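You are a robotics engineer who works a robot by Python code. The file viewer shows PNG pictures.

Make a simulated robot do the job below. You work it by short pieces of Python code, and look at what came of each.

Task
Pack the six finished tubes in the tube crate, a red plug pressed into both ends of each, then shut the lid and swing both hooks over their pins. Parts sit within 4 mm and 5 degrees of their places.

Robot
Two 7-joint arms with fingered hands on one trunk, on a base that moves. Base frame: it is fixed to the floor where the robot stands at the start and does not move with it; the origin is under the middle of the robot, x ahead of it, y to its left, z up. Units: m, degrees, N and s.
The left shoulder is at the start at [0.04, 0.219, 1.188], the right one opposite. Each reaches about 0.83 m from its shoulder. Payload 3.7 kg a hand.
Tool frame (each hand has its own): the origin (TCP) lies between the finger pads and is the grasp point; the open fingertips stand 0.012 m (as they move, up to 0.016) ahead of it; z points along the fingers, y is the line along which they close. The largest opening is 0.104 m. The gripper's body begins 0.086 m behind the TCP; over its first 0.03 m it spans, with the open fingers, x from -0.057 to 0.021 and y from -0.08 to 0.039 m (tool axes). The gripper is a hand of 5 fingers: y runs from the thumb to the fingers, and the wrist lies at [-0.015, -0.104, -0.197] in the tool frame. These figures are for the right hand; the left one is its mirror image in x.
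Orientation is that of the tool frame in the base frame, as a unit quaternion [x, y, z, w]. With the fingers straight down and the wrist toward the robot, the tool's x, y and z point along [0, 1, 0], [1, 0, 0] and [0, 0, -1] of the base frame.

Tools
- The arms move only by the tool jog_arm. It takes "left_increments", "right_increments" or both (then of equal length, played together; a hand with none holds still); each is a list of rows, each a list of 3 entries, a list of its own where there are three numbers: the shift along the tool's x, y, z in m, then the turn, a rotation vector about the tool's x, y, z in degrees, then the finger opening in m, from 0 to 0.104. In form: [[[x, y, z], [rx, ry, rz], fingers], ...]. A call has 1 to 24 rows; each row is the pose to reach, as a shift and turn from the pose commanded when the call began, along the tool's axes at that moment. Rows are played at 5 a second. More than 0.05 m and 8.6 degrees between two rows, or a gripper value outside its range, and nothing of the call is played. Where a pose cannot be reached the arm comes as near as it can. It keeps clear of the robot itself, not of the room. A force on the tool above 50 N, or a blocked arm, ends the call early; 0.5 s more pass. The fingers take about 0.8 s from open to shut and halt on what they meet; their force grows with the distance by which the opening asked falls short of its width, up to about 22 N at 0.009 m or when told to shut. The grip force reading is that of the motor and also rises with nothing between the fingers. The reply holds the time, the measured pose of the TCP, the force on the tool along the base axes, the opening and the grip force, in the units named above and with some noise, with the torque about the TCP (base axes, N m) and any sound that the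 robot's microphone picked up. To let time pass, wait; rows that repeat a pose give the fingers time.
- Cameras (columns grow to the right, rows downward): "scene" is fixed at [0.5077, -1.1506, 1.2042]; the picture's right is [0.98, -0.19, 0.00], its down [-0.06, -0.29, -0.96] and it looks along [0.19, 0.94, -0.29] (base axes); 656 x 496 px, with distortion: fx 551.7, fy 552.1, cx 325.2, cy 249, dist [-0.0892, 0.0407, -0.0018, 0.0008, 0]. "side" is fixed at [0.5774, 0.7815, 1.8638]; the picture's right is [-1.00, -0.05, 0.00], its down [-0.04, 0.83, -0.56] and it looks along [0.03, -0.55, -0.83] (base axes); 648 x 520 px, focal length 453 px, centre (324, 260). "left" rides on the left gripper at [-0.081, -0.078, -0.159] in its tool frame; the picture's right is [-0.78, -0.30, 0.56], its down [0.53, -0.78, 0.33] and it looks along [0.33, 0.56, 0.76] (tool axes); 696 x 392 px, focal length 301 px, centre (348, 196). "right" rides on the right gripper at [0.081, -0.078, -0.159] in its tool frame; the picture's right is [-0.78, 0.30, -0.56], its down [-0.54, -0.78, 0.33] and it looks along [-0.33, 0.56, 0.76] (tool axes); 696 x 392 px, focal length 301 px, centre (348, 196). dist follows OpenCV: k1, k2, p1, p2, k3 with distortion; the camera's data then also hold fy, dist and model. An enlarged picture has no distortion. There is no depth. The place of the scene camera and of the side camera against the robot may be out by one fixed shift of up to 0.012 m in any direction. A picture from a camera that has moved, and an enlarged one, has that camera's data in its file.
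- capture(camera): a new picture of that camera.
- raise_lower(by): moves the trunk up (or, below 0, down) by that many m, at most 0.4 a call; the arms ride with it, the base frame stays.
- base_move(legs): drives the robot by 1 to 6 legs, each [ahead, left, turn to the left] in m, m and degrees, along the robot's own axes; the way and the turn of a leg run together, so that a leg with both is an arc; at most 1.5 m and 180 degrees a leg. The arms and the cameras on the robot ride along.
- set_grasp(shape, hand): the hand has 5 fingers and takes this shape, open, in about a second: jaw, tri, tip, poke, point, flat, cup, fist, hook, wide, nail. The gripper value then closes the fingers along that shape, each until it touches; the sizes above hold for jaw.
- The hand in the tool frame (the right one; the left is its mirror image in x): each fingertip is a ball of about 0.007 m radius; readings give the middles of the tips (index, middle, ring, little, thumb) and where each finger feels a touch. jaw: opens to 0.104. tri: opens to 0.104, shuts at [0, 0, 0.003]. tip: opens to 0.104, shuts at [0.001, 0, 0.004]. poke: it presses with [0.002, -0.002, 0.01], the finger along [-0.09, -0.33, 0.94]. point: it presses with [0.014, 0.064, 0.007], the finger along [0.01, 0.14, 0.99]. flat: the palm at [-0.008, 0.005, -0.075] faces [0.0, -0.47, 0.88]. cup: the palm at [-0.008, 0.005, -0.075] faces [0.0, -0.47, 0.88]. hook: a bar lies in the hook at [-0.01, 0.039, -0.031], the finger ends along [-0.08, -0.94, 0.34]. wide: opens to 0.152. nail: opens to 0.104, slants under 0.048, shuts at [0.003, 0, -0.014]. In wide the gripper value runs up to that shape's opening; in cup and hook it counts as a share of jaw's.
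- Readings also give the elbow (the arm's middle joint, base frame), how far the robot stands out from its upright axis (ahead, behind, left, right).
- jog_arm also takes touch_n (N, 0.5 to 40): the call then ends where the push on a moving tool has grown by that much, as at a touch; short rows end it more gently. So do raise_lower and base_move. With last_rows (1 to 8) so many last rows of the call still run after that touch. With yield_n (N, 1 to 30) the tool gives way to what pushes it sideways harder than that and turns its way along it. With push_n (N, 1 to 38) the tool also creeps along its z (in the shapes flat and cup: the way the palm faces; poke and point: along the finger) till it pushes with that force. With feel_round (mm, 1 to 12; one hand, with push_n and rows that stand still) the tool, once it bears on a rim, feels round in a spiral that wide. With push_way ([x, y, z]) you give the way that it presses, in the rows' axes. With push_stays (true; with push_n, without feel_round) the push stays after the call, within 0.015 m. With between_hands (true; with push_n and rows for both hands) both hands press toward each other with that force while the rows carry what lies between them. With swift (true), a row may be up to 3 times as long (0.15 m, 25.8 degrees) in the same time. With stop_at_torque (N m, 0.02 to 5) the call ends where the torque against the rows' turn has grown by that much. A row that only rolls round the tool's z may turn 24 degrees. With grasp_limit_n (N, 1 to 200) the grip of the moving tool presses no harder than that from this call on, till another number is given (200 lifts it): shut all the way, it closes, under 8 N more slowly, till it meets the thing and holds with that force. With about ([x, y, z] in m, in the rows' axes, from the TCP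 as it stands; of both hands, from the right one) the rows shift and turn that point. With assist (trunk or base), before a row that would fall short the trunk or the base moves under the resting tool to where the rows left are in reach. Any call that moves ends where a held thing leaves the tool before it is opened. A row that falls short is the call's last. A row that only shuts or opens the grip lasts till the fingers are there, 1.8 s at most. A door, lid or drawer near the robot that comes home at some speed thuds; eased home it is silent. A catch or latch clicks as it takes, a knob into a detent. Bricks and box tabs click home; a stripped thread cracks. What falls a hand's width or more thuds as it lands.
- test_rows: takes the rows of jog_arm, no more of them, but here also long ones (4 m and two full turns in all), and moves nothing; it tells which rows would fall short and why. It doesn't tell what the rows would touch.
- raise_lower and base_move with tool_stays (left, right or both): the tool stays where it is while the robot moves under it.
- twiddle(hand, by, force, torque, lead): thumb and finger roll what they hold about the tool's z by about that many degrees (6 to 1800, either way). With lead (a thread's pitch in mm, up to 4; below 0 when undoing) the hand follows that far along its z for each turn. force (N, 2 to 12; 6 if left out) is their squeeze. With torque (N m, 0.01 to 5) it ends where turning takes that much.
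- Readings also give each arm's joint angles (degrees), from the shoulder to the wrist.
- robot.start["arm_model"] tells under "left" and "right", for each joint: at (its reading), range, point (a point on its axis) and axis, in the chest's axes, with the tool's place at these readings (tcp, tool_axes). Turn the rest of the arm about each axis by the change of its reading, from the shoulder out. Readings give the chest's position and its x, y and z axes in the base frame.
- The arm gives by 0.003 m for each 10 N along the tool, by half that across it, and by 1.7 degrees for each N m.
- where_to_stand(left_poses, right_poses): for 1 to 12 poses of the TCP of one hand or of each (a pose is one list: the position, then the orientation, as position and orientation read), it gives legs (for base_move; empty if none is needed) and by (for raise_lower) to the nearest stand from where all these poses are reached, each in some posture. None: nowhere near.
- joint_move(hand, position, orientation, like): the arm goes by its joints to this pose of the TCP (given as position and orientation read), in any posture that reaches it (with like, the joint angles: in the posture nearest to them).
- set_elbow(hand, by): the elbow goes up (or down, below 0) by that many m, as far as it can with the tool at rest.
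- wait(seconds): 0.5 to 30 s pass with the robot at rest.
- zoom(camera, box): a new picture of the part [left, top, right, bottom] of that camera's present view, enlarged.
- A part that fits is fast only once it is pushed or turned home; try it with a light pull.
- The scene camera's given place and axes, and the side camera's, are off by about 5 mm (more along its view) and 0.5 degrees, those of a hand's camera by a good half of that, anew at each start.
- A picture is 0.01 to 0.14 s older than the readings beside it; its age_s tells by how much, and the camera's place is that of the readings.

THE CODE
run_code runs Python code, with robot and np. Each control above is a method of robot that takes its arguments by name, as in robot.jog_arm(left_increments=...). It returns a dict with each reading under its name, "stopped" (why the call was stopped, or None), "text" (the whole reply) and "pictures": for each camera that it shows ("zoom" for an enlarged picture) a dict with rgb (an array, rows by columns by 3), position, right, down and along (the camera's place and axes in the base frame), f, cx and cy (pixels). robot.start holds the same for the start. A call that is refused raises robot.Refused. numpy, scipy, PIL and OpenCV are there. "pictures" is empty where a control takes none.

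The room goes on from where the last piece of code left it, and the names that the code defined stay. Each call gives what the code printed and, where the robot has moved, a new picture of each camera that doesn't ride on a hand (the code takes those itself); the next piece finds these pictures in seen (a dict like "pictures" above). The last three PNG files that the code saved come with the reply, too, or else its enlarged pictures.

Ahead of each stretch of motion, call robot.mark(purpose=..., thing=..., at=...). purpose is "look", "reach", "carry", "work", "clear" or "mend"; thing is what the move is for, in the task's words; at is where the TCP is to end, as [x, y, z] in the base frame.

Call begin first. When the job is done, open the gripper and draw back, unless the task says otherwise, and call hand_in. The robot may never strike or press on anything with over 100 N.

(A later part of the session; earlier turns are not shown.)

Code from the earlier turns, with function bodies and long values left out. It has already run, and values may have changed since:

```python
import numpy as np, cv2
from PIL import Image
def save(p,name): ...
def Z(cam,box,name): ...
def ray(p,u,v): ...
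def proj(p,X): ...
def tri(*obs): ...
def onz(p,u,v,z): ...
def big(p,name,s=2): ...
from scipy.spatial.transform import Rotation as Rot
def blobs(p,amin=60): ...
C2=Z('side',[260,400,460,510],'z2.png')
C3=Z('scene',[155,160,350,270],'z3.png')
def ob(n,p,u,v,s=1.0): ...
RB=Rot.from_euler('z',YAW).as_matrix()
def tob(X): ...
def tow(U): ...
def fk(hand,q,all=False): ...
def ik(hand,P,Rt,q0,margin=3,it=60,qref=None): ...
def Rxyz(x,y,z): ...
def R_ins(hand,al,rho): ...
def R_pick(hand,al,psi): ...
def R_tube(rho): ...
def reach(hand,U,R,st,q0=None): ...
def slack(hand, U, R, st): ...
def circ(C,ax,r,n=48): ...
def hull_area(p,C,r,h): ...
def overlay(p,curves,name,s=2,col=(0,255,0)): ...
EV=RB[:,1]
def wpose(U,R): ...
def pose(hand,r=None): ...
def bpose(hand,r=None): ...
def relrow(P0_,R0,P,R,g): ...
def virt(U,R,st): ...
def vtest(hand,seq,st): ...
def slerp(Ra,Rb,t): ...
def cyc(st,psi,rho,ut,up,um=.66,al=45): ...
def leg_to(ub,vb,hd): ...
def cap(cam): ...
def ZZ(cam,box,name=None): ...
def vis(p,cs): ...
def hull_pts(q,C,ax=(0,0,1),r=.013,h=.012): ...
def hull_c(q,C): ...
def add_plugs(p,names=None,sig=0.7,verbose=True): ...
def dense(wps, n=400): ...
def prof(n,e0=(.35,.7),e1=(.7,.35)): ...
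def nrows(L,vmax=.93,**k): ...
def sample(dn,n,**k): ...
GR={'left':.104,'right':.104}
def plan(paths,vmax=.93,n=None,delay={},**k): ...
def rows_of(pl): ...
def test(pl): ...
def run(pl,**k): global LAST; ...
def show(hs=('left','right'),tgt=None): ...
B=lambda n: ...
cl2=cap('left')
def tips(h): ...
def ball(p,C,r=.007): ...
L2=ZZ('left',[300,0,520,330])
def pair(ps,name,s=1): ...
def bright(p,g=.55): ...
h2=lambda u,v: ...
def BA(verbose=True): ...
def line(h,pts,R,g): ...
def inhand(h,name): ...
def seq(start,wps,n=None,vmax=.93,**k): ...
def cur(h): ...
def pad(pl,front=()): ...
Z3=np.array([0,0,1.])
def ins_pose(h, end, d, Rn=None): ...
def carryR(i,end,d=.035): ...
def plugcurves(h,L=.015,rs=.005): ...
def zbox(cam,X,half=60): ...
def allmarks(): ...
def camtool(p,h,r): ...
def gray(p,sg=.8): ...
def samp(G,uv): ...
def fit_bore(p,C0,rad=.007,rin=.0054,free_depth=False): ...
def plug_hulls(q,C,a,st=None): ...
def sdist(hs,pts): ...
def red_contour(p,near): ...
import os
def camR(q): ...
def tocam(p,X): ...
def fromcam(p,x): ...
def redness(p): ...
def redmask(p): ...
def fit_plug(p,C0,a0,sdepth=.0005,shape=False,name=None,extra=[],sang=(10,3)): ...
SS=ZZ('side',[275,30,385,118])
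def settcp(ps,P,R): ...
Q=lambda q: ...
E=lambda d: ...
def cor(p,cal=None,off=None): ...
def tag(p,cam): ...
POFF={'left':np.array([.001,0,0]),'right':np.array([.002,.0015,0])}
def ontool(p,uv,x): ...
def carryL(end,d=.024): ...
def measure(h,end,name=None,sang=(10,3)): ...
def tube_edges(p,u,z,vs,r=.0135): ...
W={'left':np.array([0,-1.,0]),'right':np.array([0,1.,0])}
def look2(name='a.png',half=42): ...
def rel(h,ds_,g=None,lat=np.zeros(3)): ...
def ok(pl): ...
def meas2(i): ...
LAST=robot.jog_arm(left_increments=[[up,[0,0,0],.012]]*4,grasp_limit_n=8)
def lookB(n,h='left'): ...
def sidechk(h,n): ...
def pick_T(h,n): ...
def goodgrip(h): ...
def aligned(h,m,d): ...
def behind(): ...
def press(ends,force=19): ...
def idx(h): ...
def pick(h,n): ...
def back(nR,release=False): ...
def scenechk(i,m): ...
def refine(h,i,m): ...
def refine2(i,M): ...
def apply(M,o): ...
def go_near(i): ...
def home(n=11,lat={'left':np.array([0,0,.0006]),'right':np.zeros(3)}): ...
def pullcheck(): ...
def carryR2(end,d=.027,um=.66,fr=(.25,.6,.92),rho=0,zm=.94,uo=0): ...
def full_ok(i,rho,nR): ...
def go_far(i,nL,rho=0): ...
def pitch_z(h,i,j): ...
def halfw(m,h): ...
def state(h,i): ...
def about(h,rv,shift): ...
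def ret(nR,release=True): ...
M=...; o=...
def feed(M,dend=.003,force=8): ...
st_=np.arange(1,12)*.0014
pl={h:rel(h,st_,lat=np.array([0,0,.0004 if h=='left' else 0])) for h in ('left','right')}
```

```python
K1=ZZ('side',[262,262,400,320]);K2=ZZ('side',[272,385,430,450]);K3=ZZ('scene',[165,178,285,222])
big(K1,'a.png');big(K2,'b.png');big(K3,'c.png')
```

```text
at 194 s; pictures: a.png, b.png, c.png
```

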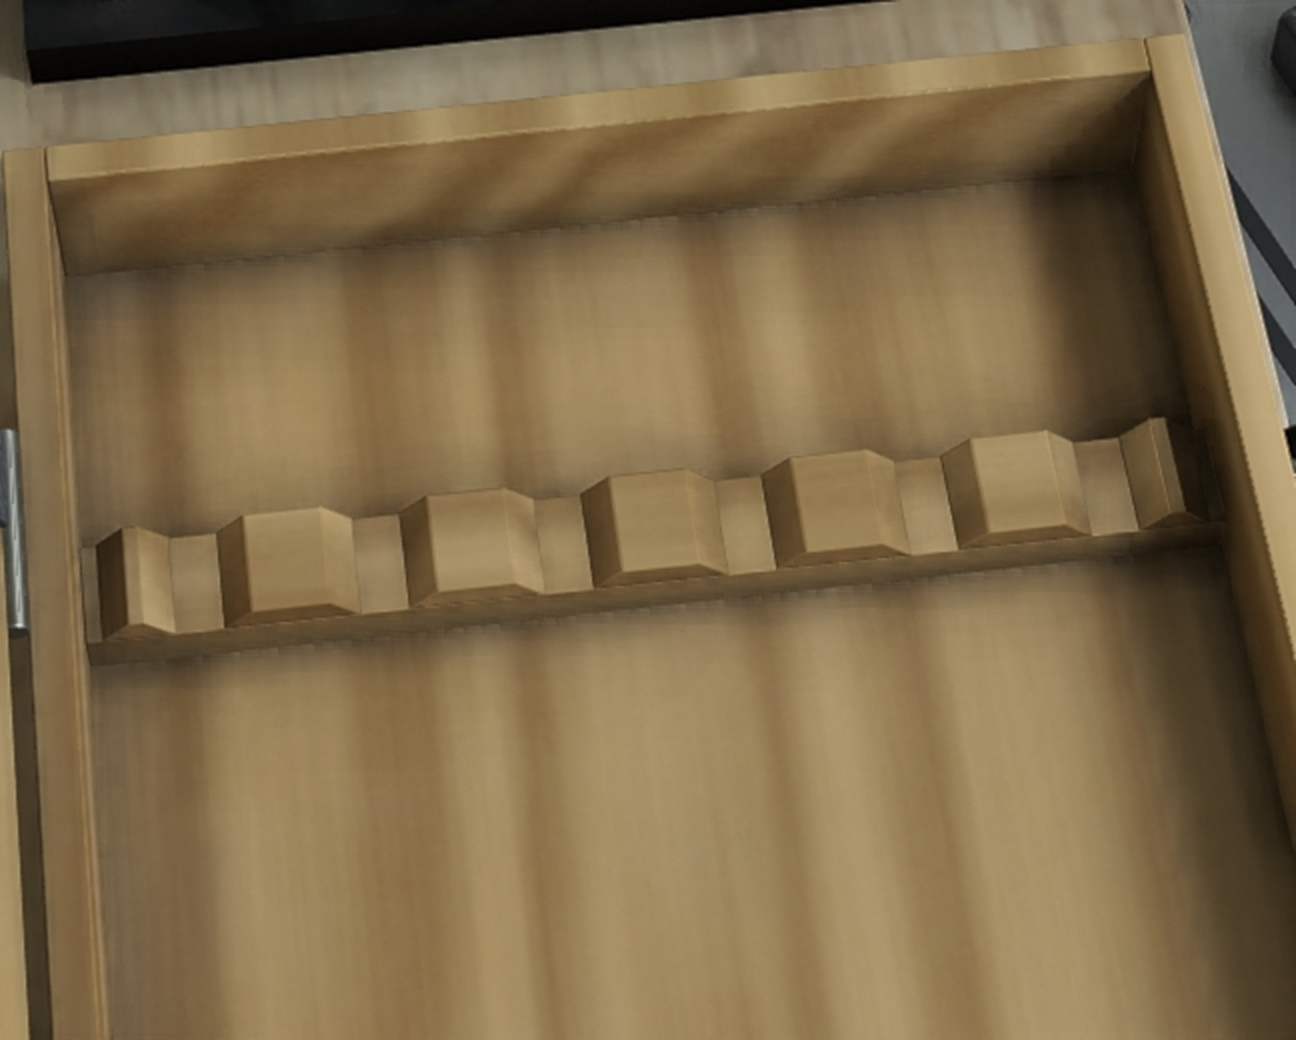

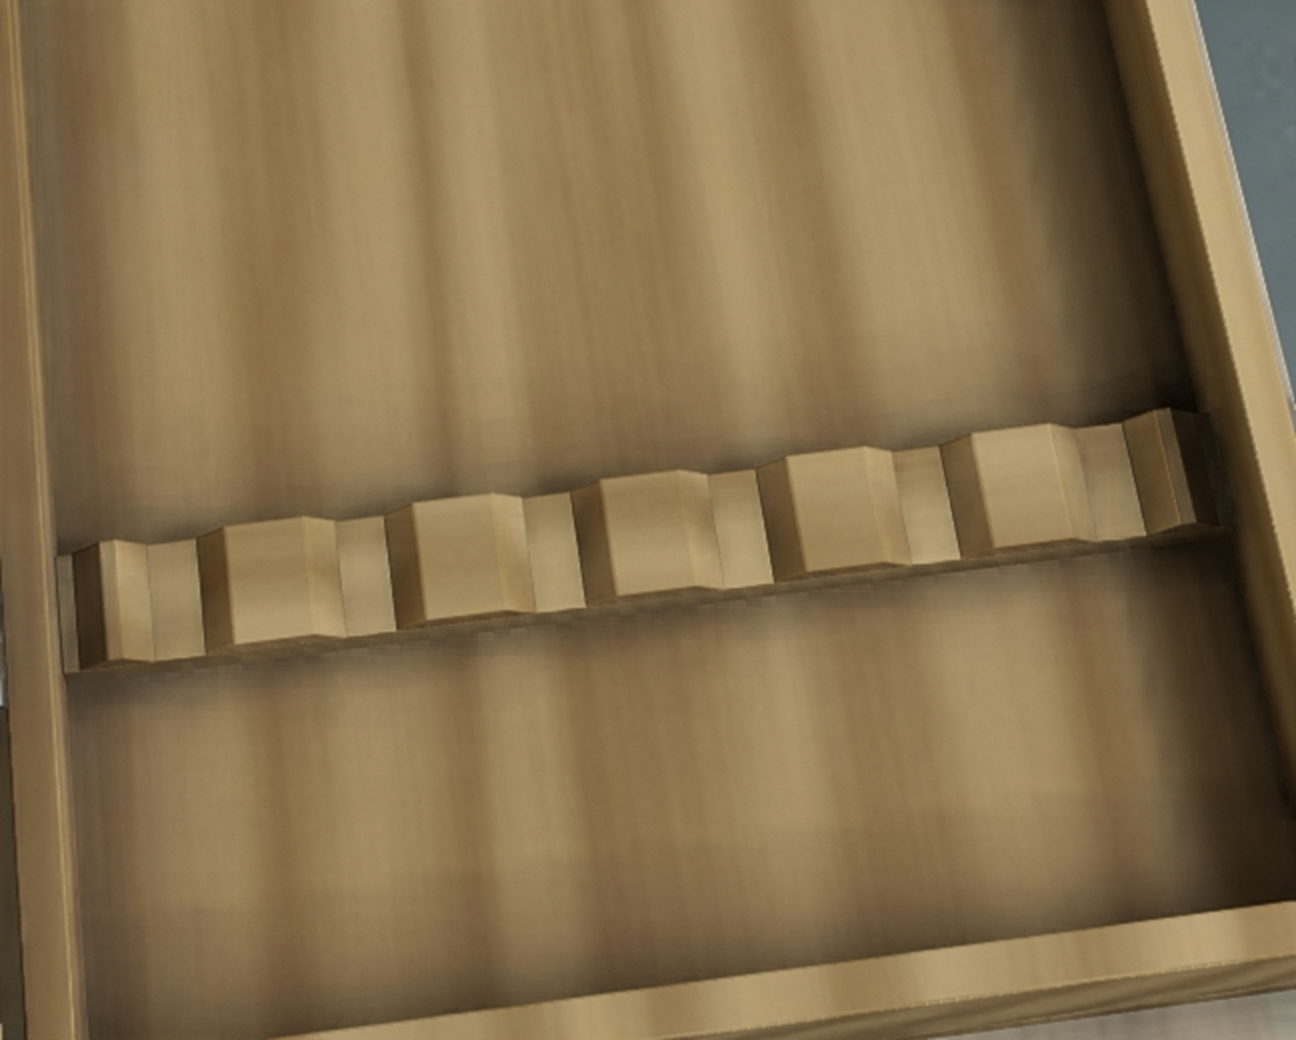

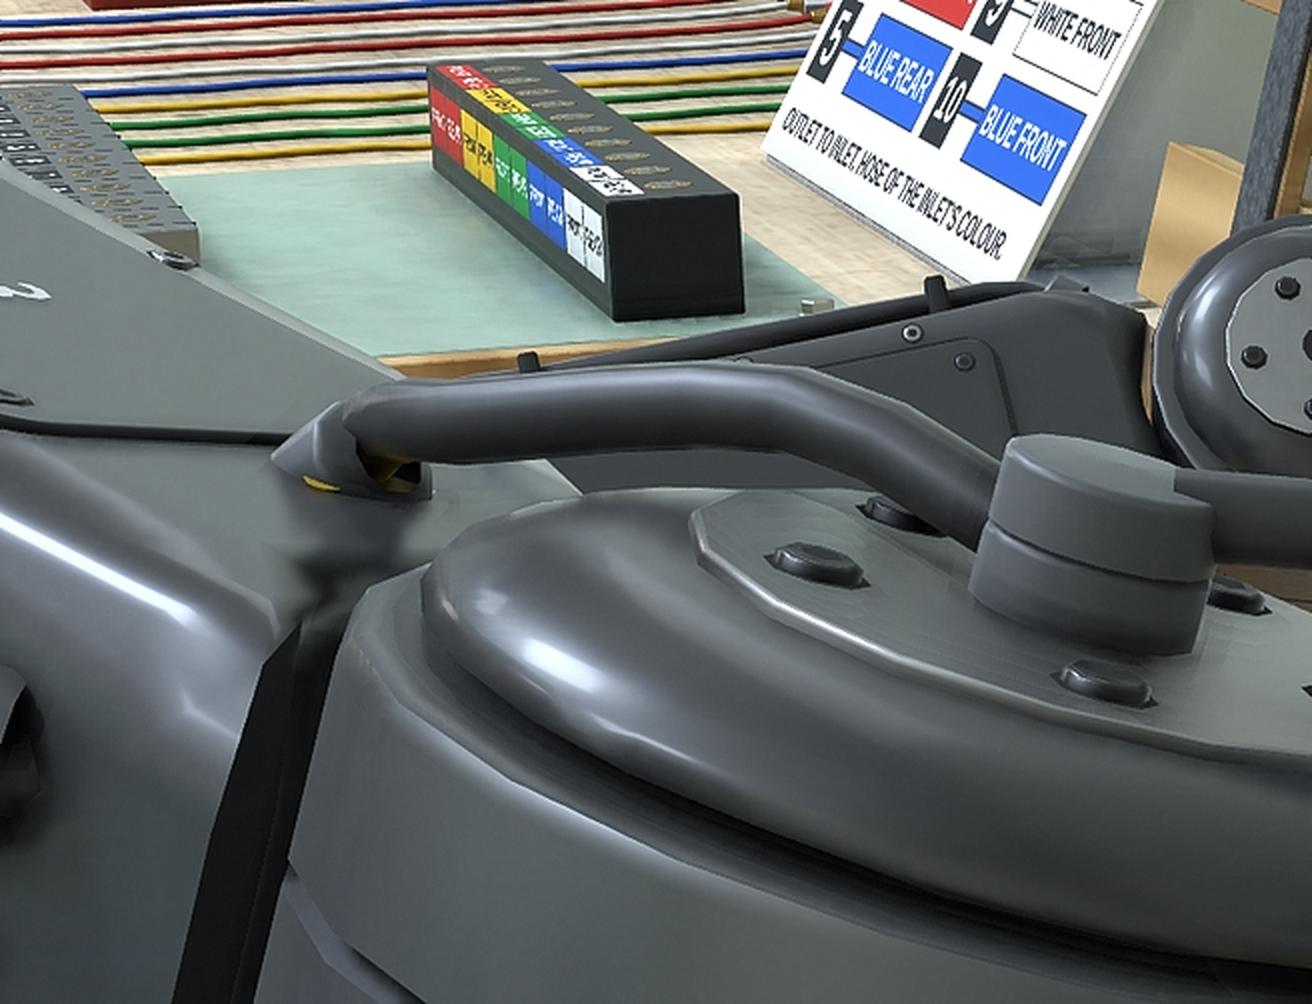

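```python
for a_,b_ in (((535,499),(1082,480)),((581,496),(1117,489)),((714,480),(1241,523)),((761,476),(1299,538)),((727,575),(1237,616)),((775,571),(1294,639)),((65,274),(893,247)),((50,181),(812,251))):
    X,e=tri((cor(K1),*h2(*a_)),(cor(cl2),*h2(*b_)));print(tob(X),e)
n1=[[(1072,441),(1119,438),(1089,535),(1139,530)],[(894,461),(941,458),(910,555),(958,550)],[(714,480),(761,476),(727,575),(775,571)],[(535,499),(581,496),(544,595),(594,590)],[(353,517),(401,515),(360,613),(409,609)],[(169,537),(216,534),(175,634),(224,628)]]
n2=[[(1077,428),(1123,424),(1097,541),(1146,536)],[(892,451),(941,447),(910,565),(961,559)],[(707,474),(756,470),(723,589),(774,583)],[(521,498),(571,493),(536,612),(586,606)],[(334,521),(384,517),(345,637),(397,630)],[(147,544),(196,540),(153,660),(205,655)]]
for z in (.842,):
    print([tob(np.mean([onz(cor(K1),*h2(*c),z) for c in n],0)) for n in n1]);print([tob(np.mean([onz(cor(K2),*h2(*c),z) for c in n],0)) for n in n2])
print('inner',[tob(onz(cor(K1),*h2(*c),.8823)) for c in ((50,181),(1150,72))],[tob(onz(cor(C2),*c,.8823)) for c in ((70,402),(574,336))])
print('tooth top',tob(tri((cor(K1),*h2(685,469)),(cor(cl2),*h2(1191,515)))[0]))
big(C3,'a.png');big(L2,'b.png')
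```

```text
[0.6448 0.0864 0.8472] [0.0001, 0.0001]
[0.6321 0.0865 0.8464] [0.0001, 0.0001]
[0.595  0.0862 0.8469] [0.0002, 0.0002]
[0.5819 0.0861 0.8463] [0.0002, 0.0002]
[0.5954 0.1158 0.8461] [0.0003, 0.0003]
[0.5821 0.1159 0.8457] [0.0004, 0.0004]
[ 0.7696 -0.0108  0.8328] [0.0015, 0.0015]
[ 0.7694 -0.0112  0.8817] [0.0003, 0.0003]
[array([0.4875, 0.098 , 0.842 ]), array([0.5377, 0.0984, 0.842 ]), array([0.5883, 0.0985, 0.842 ]), array([0.6384, 0.0986, 0.842 ]), array([0.6888, 0.0984, 0.842 ]), array([0.7394, 0.0985, 0.842 ])]
[array([0.4864, 0.4204, 0.842 ]), array([0.537 , 0.4205, 0.842 ]), array([0.5876, 0.4206, 0.842 ]), array([0.6379, 0.4206, 0.842 ]), array([0.6885, 0.4208, 0.842 ]), array([0.7391, 0.4207, 0.842 ])]
inner [array([ 0.7694, -0.0111,  0.8823]), array([ 0.4579, -0.0112,  0.8823])] [array([0.7691, 0.5341, 0.8823]), array([0.4575, 0.5345, 0.8823])]
tooth top [0.6035 0.0854 0.8537]
at 194 s; pictures: a.png, b.png
```

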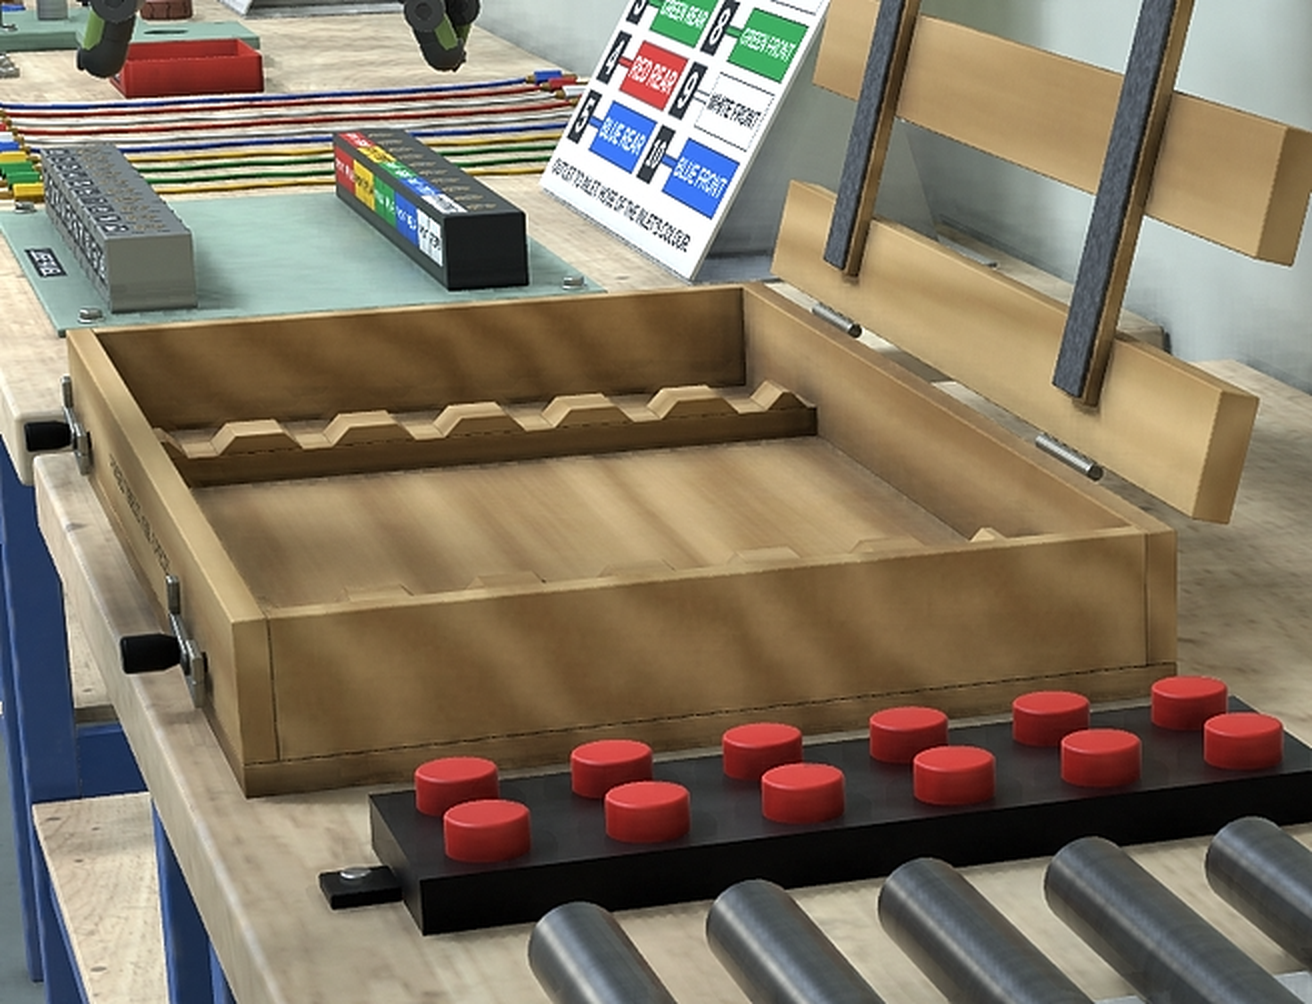

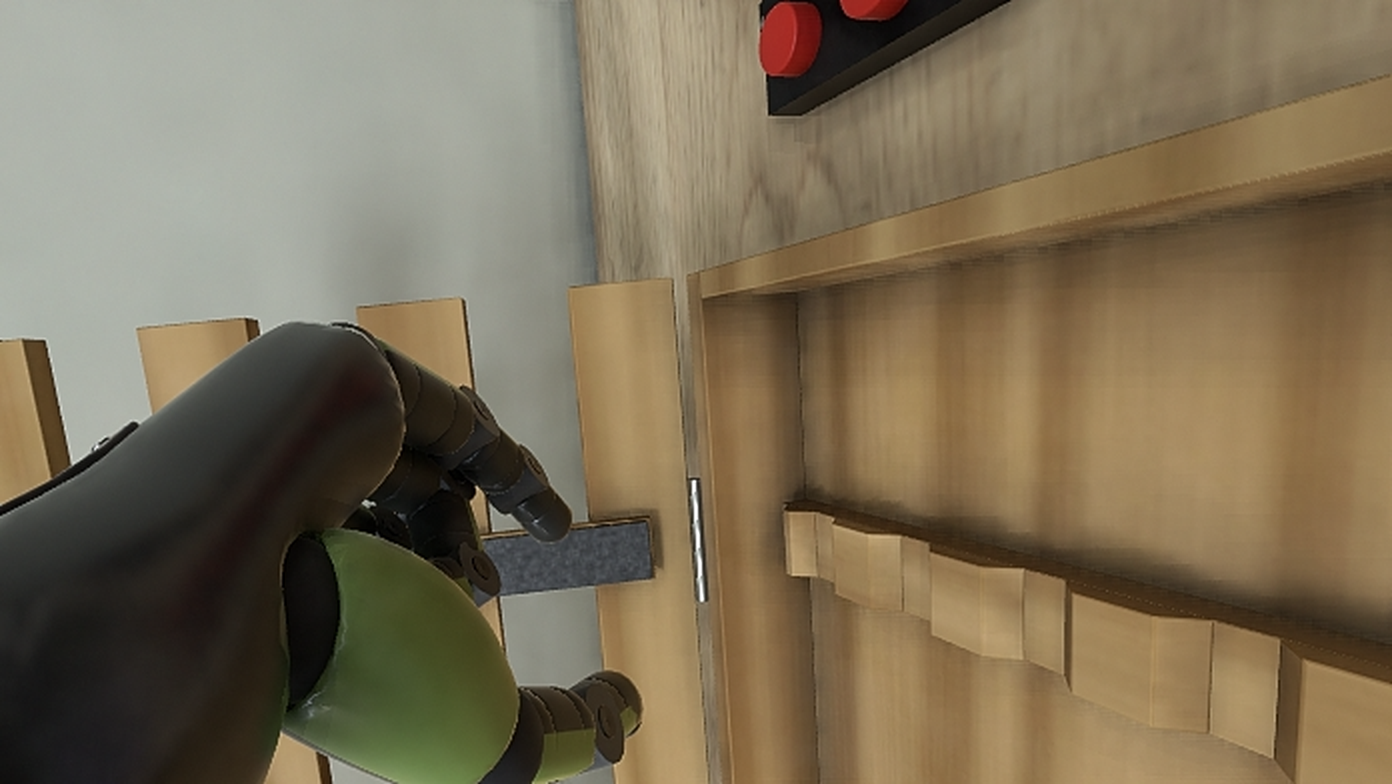

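```python
Ph,Rh_=tow([0.5036,-0.8332,0.8479]),Q([0.594,0.707,0.246,-0.296])
for nm,uv in (('idx tip',(585,505)),('idx DIP',(551,457)),('idx PIP',(520,374)),('idx MCP',(520,210)),('th tip',(695,500)),('th IP',(718,418)),('th MCP',(735,305))):
    o_,d_=ray(cor(SS),*h2(*uv));o_=(o_-Ph)@Rh_;d_=d_@Rh_;print(nm,o_+d_*((.007 if 'P' in nm else .002)-o_[0])/d_[0])
ORDER=[(0,0,5,-22),(1,5,8,20),(2,4,8,10),(3,3,8,10),(4,2,8,10),(5,1,12,0)]  # rack, slot, pitch at pick, pitch at place
def vseq(i,j,r0,r1):
    a=np.array([.503+.05*i,-.534,.847]);b=np.array([.4885+.05*j,.2616,.86]);Ra,Rb=R_tube(r0),R_tube(r1);um=max(.63,(a[0]+b[0])/2)
    go=[(a+Z3*.09,Ra),([um,-.15,.96],slerp(Ra,Rb,.5)),(b+Z3*.08,Rb)]
    return [(a+Z3*.06,Ra),(a,Ra)]+go+[(b,Rb)]+go[::-1][:2]
PARK=(np.array([.33,-.45,-.15]),R_tube(0))
for st in [(.135,-.34,-25,1.133),(.135,-.32,-25,1.133),(.135,-.34,-32,1.133)]:
    print(st,[(slack('left',[.503+.05*i,-.534,.847],R_tube(r0),st),slack('left',[.4885+.05*j,.2616,.86],R_tube(r1),st)) for i,j,r0,r1 in ORDER])
def virt(U,R,st):
    ub,vb,hd,zc_=st; Rh=Rot.from_euler('z',hd,degrees=True).as_matrix();Rc=Rot.from_euler('z',LAST['robot x, y, heading'][2],degrees=True).as_matrix()
    return Rc@((np.array(U)-[ub,vb,zc_])@Rh)+np.array(LAST['chest position']),Rc@Rh.T@R
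st=(.135,-.33,-28,1.133)
for k in range(6):
    s_=[([.62,-.4,1.0],R_tube(0))]+vseq(*ORDER[k])+([vseq(*ORDER[k+1])[0]] if k<5 else [])
    print(k,vtest('left',s_,st)['text'].split('\n')[0][:200])
```

```text
idx tip [0.002  0.0157 0.004 ]
idx DIP [ 0.007   0.0256 -0.01  ]
idx PIP [ 0.007  0.033 -0.035]
idx MCP [ 0.007   0.0286 -0.0826]
th tip [ 0.002  -0.0192  0.005 ]
th IP [ 0.007  -0.0279 -0.0176]
th MCP [ 0.007  -0.0361 -0.0503]
(0.135, -0.34, -25, 1.133) [(2, 20), (8, 28), (8, 28), (28, 28), (28, 28), (28, 20)]
(0.135, -0.32, -25, 1.133) [(2, 20), (8, 28), (8, 28), (28, 28), (28, 20), (28, 20)]
(0.135, -0.34, -32, 1.133) [(2, 28), (8, 28), (8, 28), (28, 28), (28, 28), (28, 28)]
0 every row is in reach
1 left hand would fall short: row 5, 6, 9, 10 (row 5: joint 4 at its end (1 is at the shoulder); short by 0.133 m and 3.0 degrees; another posture of the arm reaches the last pose; with assist the robot
2 every row is in reach
3 every row is in reach
4 every row is in reach
5 every row is in reach
at 194 s; pictures: scene, side
```

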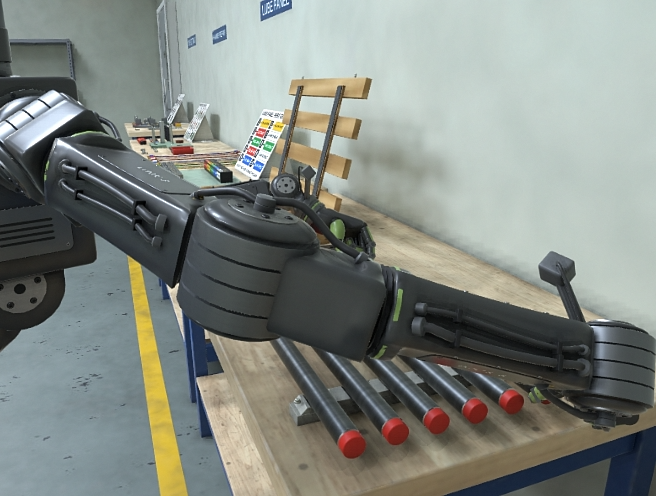

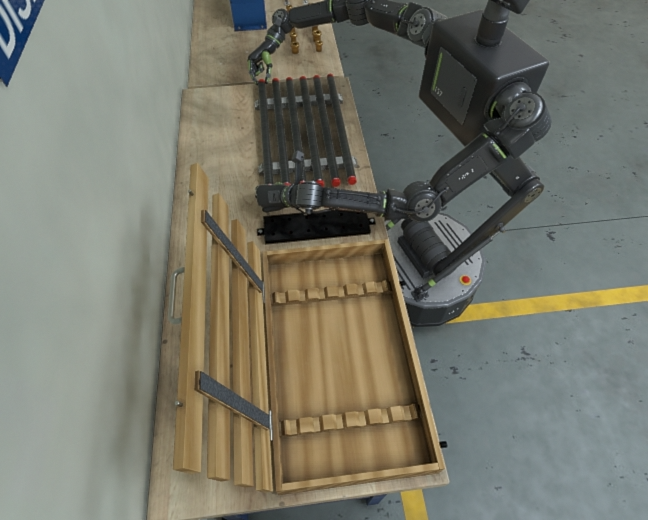

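```python
ORDER=[(0,0,0,-22),(1,5,3,20),(2,4,6,10),(3,3,8,10),(4,2,8,10),(5,1,10,0)]
def vseq(i,j,r0,r1):
    a=np.array([.503+.05*i,-.534,.847]);b=np.array([.4885+.05*j,.2616,.86]);Ra,Rb=R_tube(r0),R_tube(r1);um=max(.62 if r1<0 else .675,(a[0]+b[0])/2)
    go=[(a+Z3*.09,Ra),([um,-.25,.96],R_tube((r0+r1)/4)),([um,-.05,.96],R_tube((r0+r1)/3)),(b+Z3*.08,Rb)]
    return [(a+Z3*.06,Ra),(a,Ra)]+go+[(b,Rb)]+go[::-1][:3]
ST2=(.125,-.335,-27,1.133)
print([(slack('left',[.503+.05*i,-.534,.847],R_tube(r0),ST2),slack('left',[.4885+.05*j,.2616,.86],R_tube(r1),ST2)) for i,j,r0,r1 in ORDER])
for k in range(6):
    s_=[([.62,-.4,1.0],R_tube(0))]+vseq(*ORDER[k])+([vseq(*ORDER[k+1])[0]] if k<5 else [])
    print(k,vtest('left',s_,ST2)['text'].split('\n')[0][:200])
def vb(U,R,st):
    P_,R_=virt(U,R,st);return tob(P_),RB.T@R_
UL_,RL_=vb([.51,-.534,.97],R_tube(0),ST2)
Rc=Rot.from_euler('z',LAST['robot x, y, heading'][2],degrees=True).as_matrix()
UR_,RR_=tob(Rc@PARK[0]+LAST['chest position']),RB.T@Rc@PARK[1];print(UL_,UR_)
pl={}
for h,(UT,RT) in (('left',(UL_,RL_)),('right',(UR_,RR_))):
    U,R,g=cur(h);U1=U+W[h]*.002;G=.0355
    pre=[(U1,R,.02),(U1,R,G),(U1-W[h]*.002+Z3*.001,R,G),(U-W[h]*.006+Z3*.012,R,G)]
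    pl[h]=pre+seq(pre[-1],[(U-W[h]*.008+Z3*.05+[-.005,0,0],R,G),(UT,RT,.05)],e0=(.6,),n=15)
ok(pl)
```

```text
[(20, 20), (28, 28), (28, 28), (28, 28), (28, 28), (28, 20)]
0 every row is in reach
1 every row is in reach
2 every row is in reach
3 every row is in reach
4 every row is in reach
5 every row is in reach
[ 0.5519 -0.2459  0.9707] [ 0.5947 -0.7031  0.9837]
19 ['every row is in reach']
at 194 s; pictures: scene, side
```

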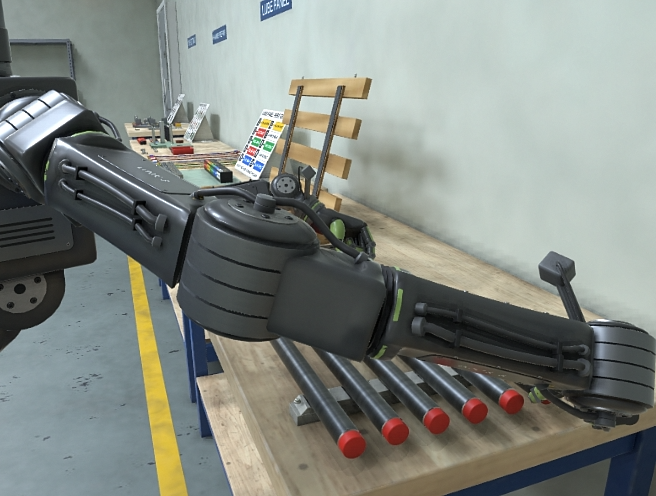

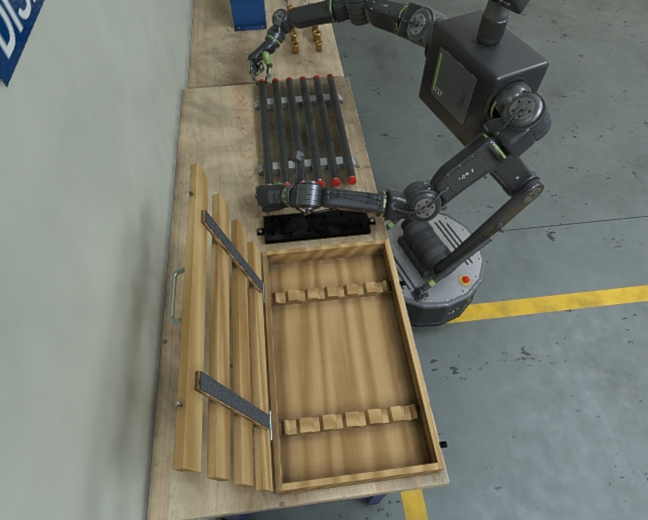

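```python
robot.mark(purpose='clear',thing='plugged tube',at=list(tow(UL_)))
run(pl);show(tgt=pl)
robot.mark(purpose='reach',thing='tube',at=list(tow([.503,-.534,.847])))
LAST=robot.set_grasp(shape='jaw',hand='left');GR['left']=.104
def after(st,X):
    Rc=Rot.from_euler('z',LAST['robot x, y, heading'][2],degrees=True).as_matrix();c=(np.array(X)-LAST['chest position'])@Rc
    return Rot.from_euler('z',st[2],degrees=True).as_matrix()@c+[st[0],st[1],st[3]]
print('elbows after turn',after(ST2,LAST['left_elbow']),after(ST2,LAST['right_elbow']),after(ST2,LAST['right_position']),LAST['stands out'])
ZZ('side',[245,160,375,215],'a.png');ZZ('scene',[320,360,570,470],'b.png')
```

```text
t 198.8 stopped: None {}
left [ 0.5508 -0.2445  0.97  ] F [ 0.3  0.  -0.2] gap 0.0492 0.1 q [  90.   10.  -84.  108.   59. -115.  116.] elb [ 0.39 -0.03  1.14]
   err mm [-1.1  1.3 -0.7] deg [-0.05 -0.1  -0.  ]
right [ 0.5966 -0.703   0.9837] F [0.6 0.9 0.4] gap 0.049 0.1 q [ 16. 137. -44. 126. 123. -15.  -1.] elb [ 0.27 -0.8   1.36]
   err mm [ 2.   0.1 -0. ] deg [-0.26  0.22 -0.36]
elbows after turn [ 0.5559 -0.2683  1.1347] [-0.0841 -0.7239  1.3511] [ 0.2164 -0.8876  0.9821] [0.502, 0.361, 0.311, 0.526]
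at 200 s; pictures: scene, side, a.png, b.png
```

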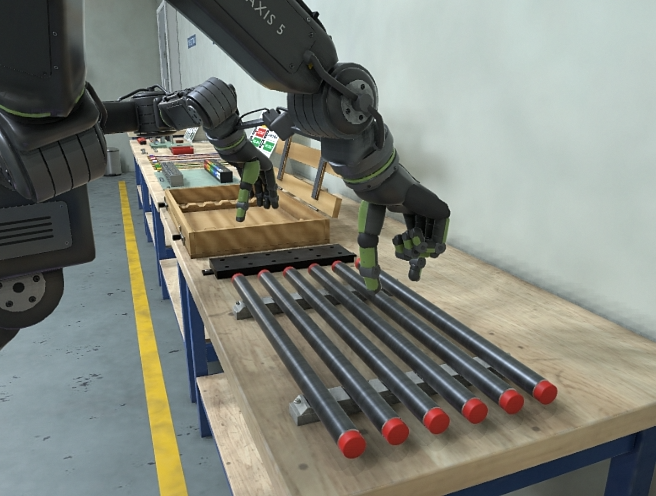

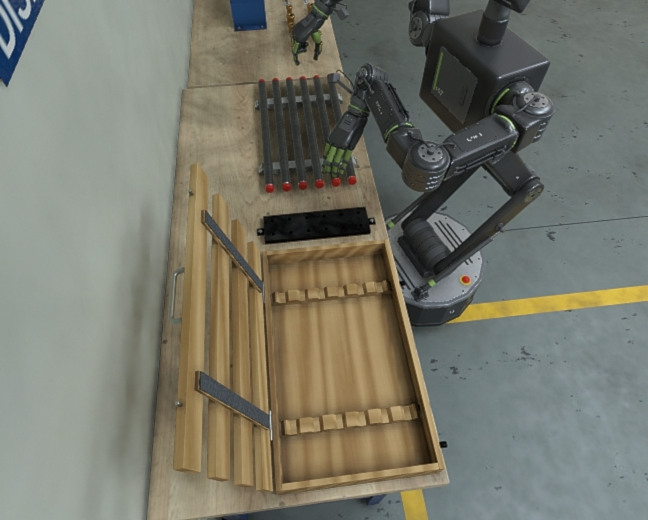

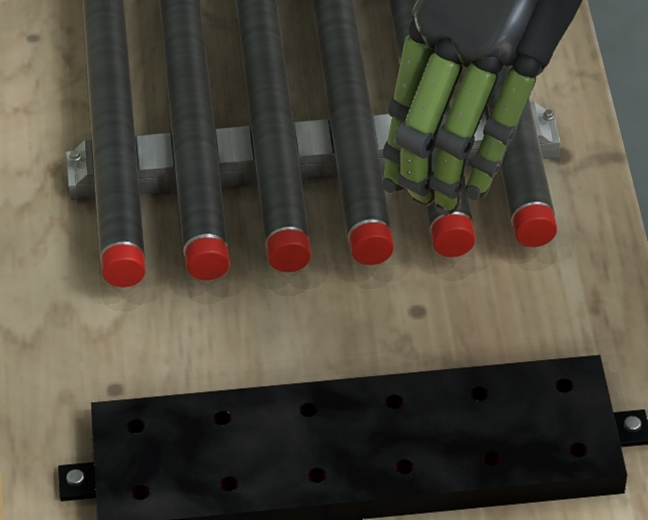

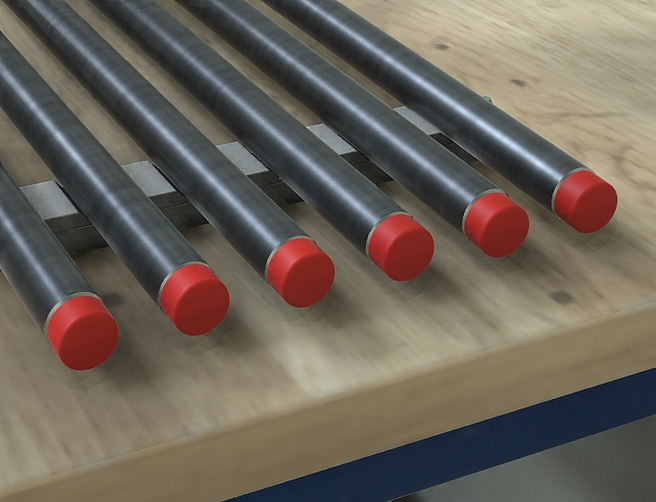

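```python
def head_c(q,C,ax):
    Mo=cv2.moments(hull_pts(q,C,ax));return np.array([Mo['m10'],Mo['m01']])/Mo['m00'],Mo['m00']
def find_head(p,C0,ax=None,fixz=True):
    ax=EV if ax is None else ax;q=cor(p);b=blobs(p);c,a=head_c(q,C0,ax);j=np.argmin(np.linalg.norm(b[:,:2]-c,axis=1));uv=proj(q,C0)+b[j,:2]-c
    return onz(q,*uv,C0[2]),b[j,2]/a,uv
pn=ZZ('side',[245,160,375,215]);TC=[]
for i in range(6):
    X,ra,_=find_head(pn,tow([.502+.05*i,-.274,.848]));TC.append(tob(X));print(i,tob(X),round(ra,2))
lg=leg_to(*ST2[:3]);print(lg)
LAST=robot.base_move(legs=[lg]);show();print(LAST['robot x, y, heading'],tob(LAST['chest position']))
p=cap('left')
def tubemarks(idx=range(6)): return [np.array([tow([.5025+.05*i+s_*.0133,v,.848]) for v in np.linspace(-.7885,-.2805,12)]) for i in idx for s_ in(-1,1)]+[circ(tow([.5025+.05*i,-.7885-t,.847]),EV,.013) for i in idx for t in (0,.012)]
overlay(p,[c[((c-p['position'])@p['along'])>.03] for c in tubemarks() if np.any(((c-p['position'])@p['along'])>.03)],'a.png')
```

```text
0 [ 0.5014 -0.2777  0.848 ] 0.96
1 [ 0.5519 -0.2756  0.848 ] 0.98
2 [ 0.6019 -0.275   0.848 ] 0.97
3 [ 0.6523 -0.2752  0.848 ] 0.97
4 [ 0.7018 -0.2745  0.848 ] 0.99
5 [ 0.7524 -0.2751  0.848 ] 0.97
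[-0.016875065642960835, 0.043425800547955175, -45.349999999999994]
t 202.3 stopped: None {}
left [ 0.5097 -0.5348  0.9705] F [0.6 0.3 0.2] gap 0.1018 0.0 q [  90.   10.  -84.  108.   59. -115.  116.] elb [ 0.55 -0.27  1.14]
right [ 0.2167 -0.8892  0.9831] F [-0.1  0.1 -0.3] gap 0.049 0.1 q [ 16. 137. -44. 126. 123. -15.  -1.] elb [-0.08 -0.73  1.35]
[0.1768, -0.3094, -17.0] [ 0.1226 -0.337   1.1354]
at 202 s; pictures: scene, side, a.png
```

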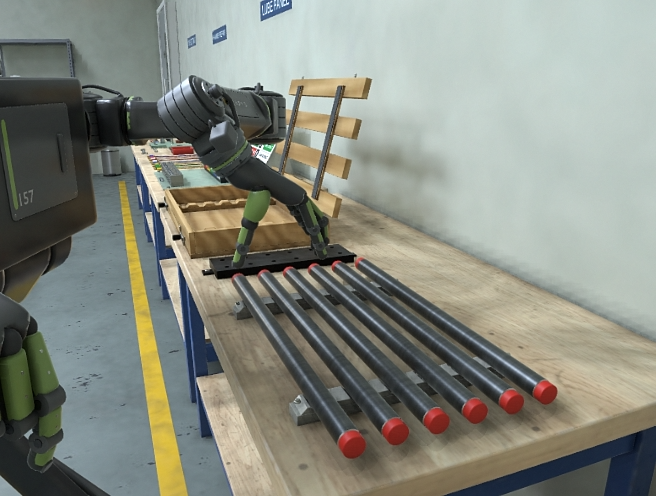

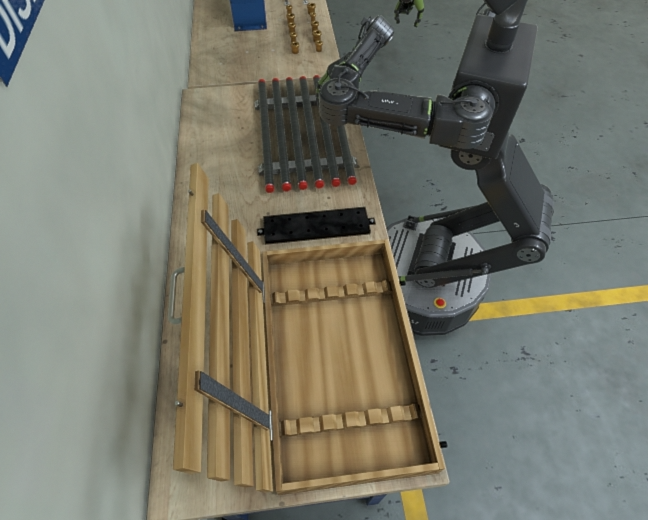

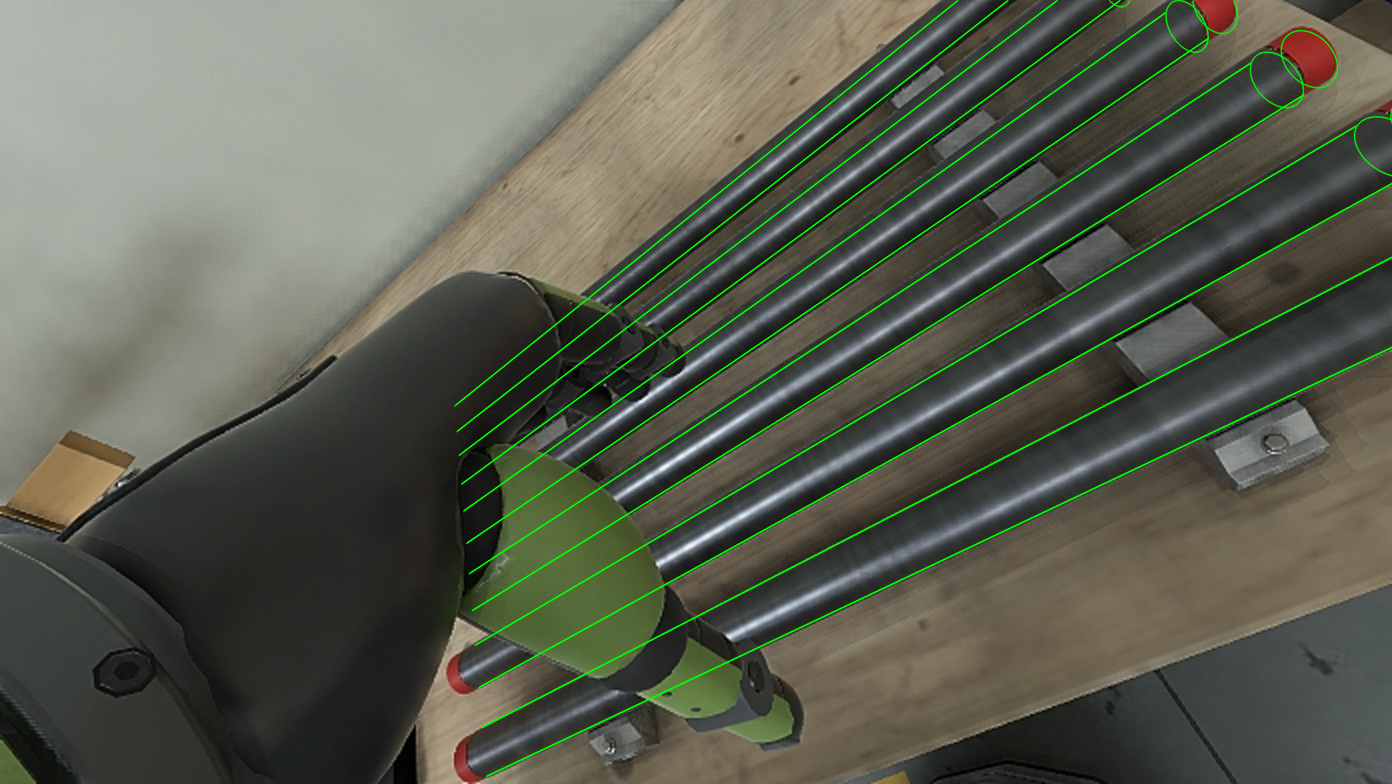

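```python
HALF=.260
def grasp_T(i,r0):
    R=R_tube(r0);C=np.array([.5027+.05*i,TC[i][1]-HALF,.8478]);return C-R@np.array([.003,0,-.001]),R,C
T,R0,Cc=grasp_T(0,0)
sl=seq(cur('left'),[(T+[.002,0,.06],R0,.037),(T+Z3*.025,R0,.037),(T,R0,.037)],n=7,e1=(.45,.15))
pl={'left':sl+[(T,R0,.0)]}
if ok(pl):
    robot.mark(purpose='reach',thing='tube',at=list(tow(T)))
    run(pl,grasp_limit_n=200);show(['left'],pl);print(LAST['left_fingertips'],LAST['left_wrist_torque'])
    p=ZZ('left',zbox('left',pose('left')[0],80),'a.png');ZZ('scene',zbox('scene',pose('left')[0],60),'b.png')
```

```text
8 ['every row is in reach']
t 204.6 stopped: None {'left_touch': [[-0.006, 0.0145, 0.0033], [0.0106, 0.0141, 0.0024], [0.028, 0.0138, 0.001], None, [-0.0005, -0.0134, 0.0018]]}
left [ 0.5027 -0.5402  0.8496] F [-2.7 -0.2 10.7] gap 0.0262 22.3 q [  88.    7. -104.  105.   53.  -99.  127.] elb [ 0.55 -0.28  1.12]
   err mm [0.  0.5 2.8] deg [ 0.   -0.9  -0.36]
[[-0.0056, 0.0188, 0.0025], [0.0111, 0.0203, 0.0017], [0.0274, 0.0189, -0.0008], [0.0419, 0.0178, -0.0121], [-0.0012, -0.0171, 0.0021]] [0.14, -0.34, -0.05]
at 205 s; pictures: scene, side, a.png, b.png
```

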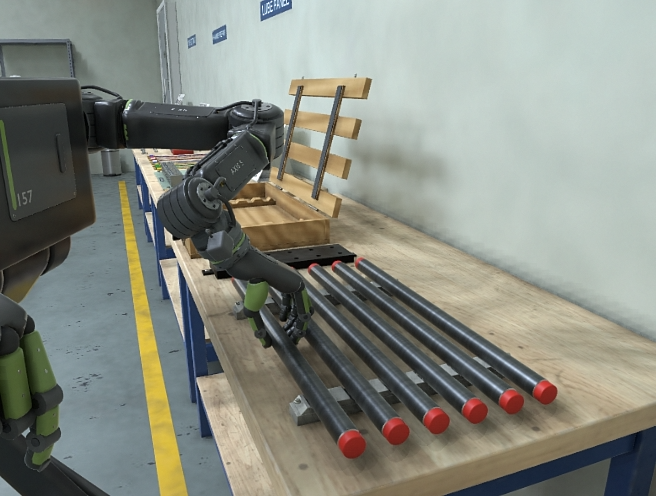

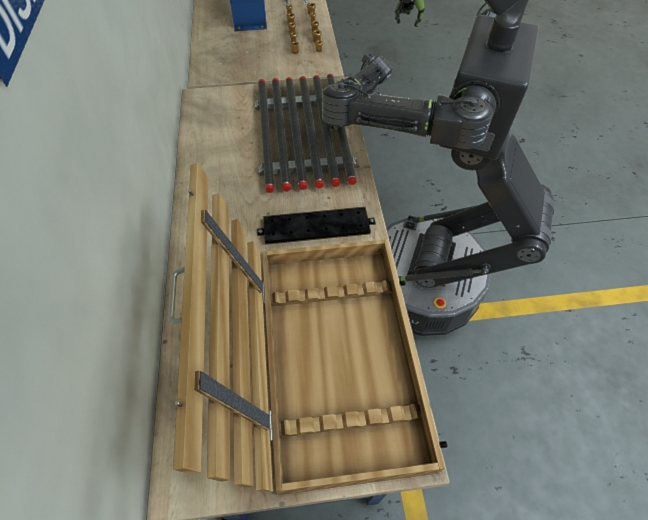

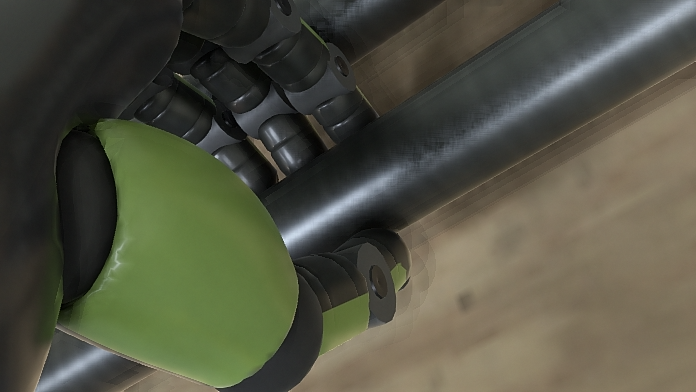

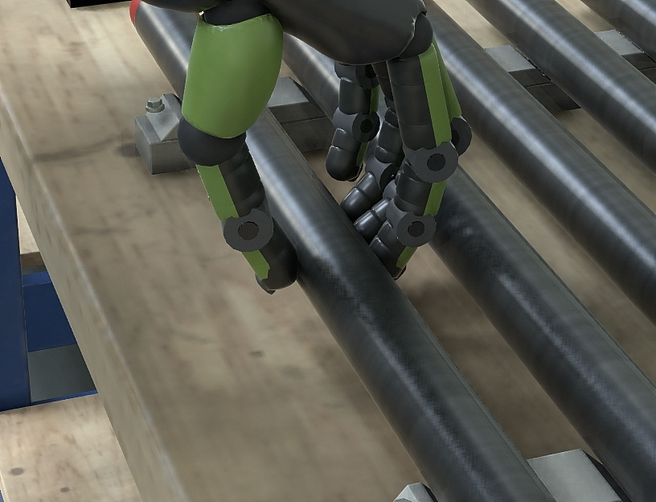

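```python
U,R,g=cur('left');robot.mark(purpose='carry',thing='tube',at=list(tow([.4885,.2616,.86])))
pl={'left':[(U+Z3*z,R,0) for z in (.004,.010,.018,.027,.033,.033)]}
run(pl);show(['left'],pl);print(LAST['left_fingertips'],tob(LAST['left_wrist_torque']))
def tube_pose(Cg,Rg=None,name=None):
    # both heads of the carried tube from the two fixed cameras; Cg: guess of the middle
    out=[];ims=[]
    for sg in (1,-1):
        Hg=tow(Cg+np.array([0,sg*HALF,0]));obs=[]
        for cam,hw in (('side',44),('scene',42)):
            p=ZZ(cam,zbox(cam,Hg,hw));obs.append(p)
            overlay(p,[circ(Hg+EV*t,EV,.013) for t in(-.006,.006)],'t.png',s=1);ims.append(np.array(Image.open('t.png'))[100:400,150:500])
        out.append(obs)
    os.remove('t.png');Image.fromarray(np.concatenate([np.concatenate(ims[:2],1),np.concatenate(ims[2:],1)],0)).save(name or 'a.png');return out
Cg=bpose('left')[0]+bpose('left')[1]@[.0025,0,.002];print(Cg);tp_=tube_pose(Cg)
pl_=cap('left');overlay(pl_,[np.array([tow(Cg+[s_*.0133,v,0]) for v in np.linspace(-.26,.1,12)]) for s_ in(-1,1)],'b.png')
```

```text
t 206.1 stopped: stopped in row 6 (left hand): the held thing left the tool; the commanded pose is now the measured one {}
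left [ 0.5047 -0.5395  0.8726] F [0.  0.2 0.4] gap 0.0054 0.0 q [  89.    8. -102.  106.   56. -101.  126.] elb [ 0.55 -0.28  1.13]
   err mm [  2.    0.7 -10. ] deg [-0.02  0.73  0.16]
[[-0.0056, 0.0099, 0.0037], [0.0115, 0.011, 0.004], [0.0265, 0.0123, -0.0005], [0.0432, 0.0069, -0.0126], [0.0, -0.0087, 0.0033]] [ 0.015   0.0278 -0.02  ]
[ 0.5048 -0.537   0.8706]
at 206 s; pictures: scene, side, a.png, b.png
```

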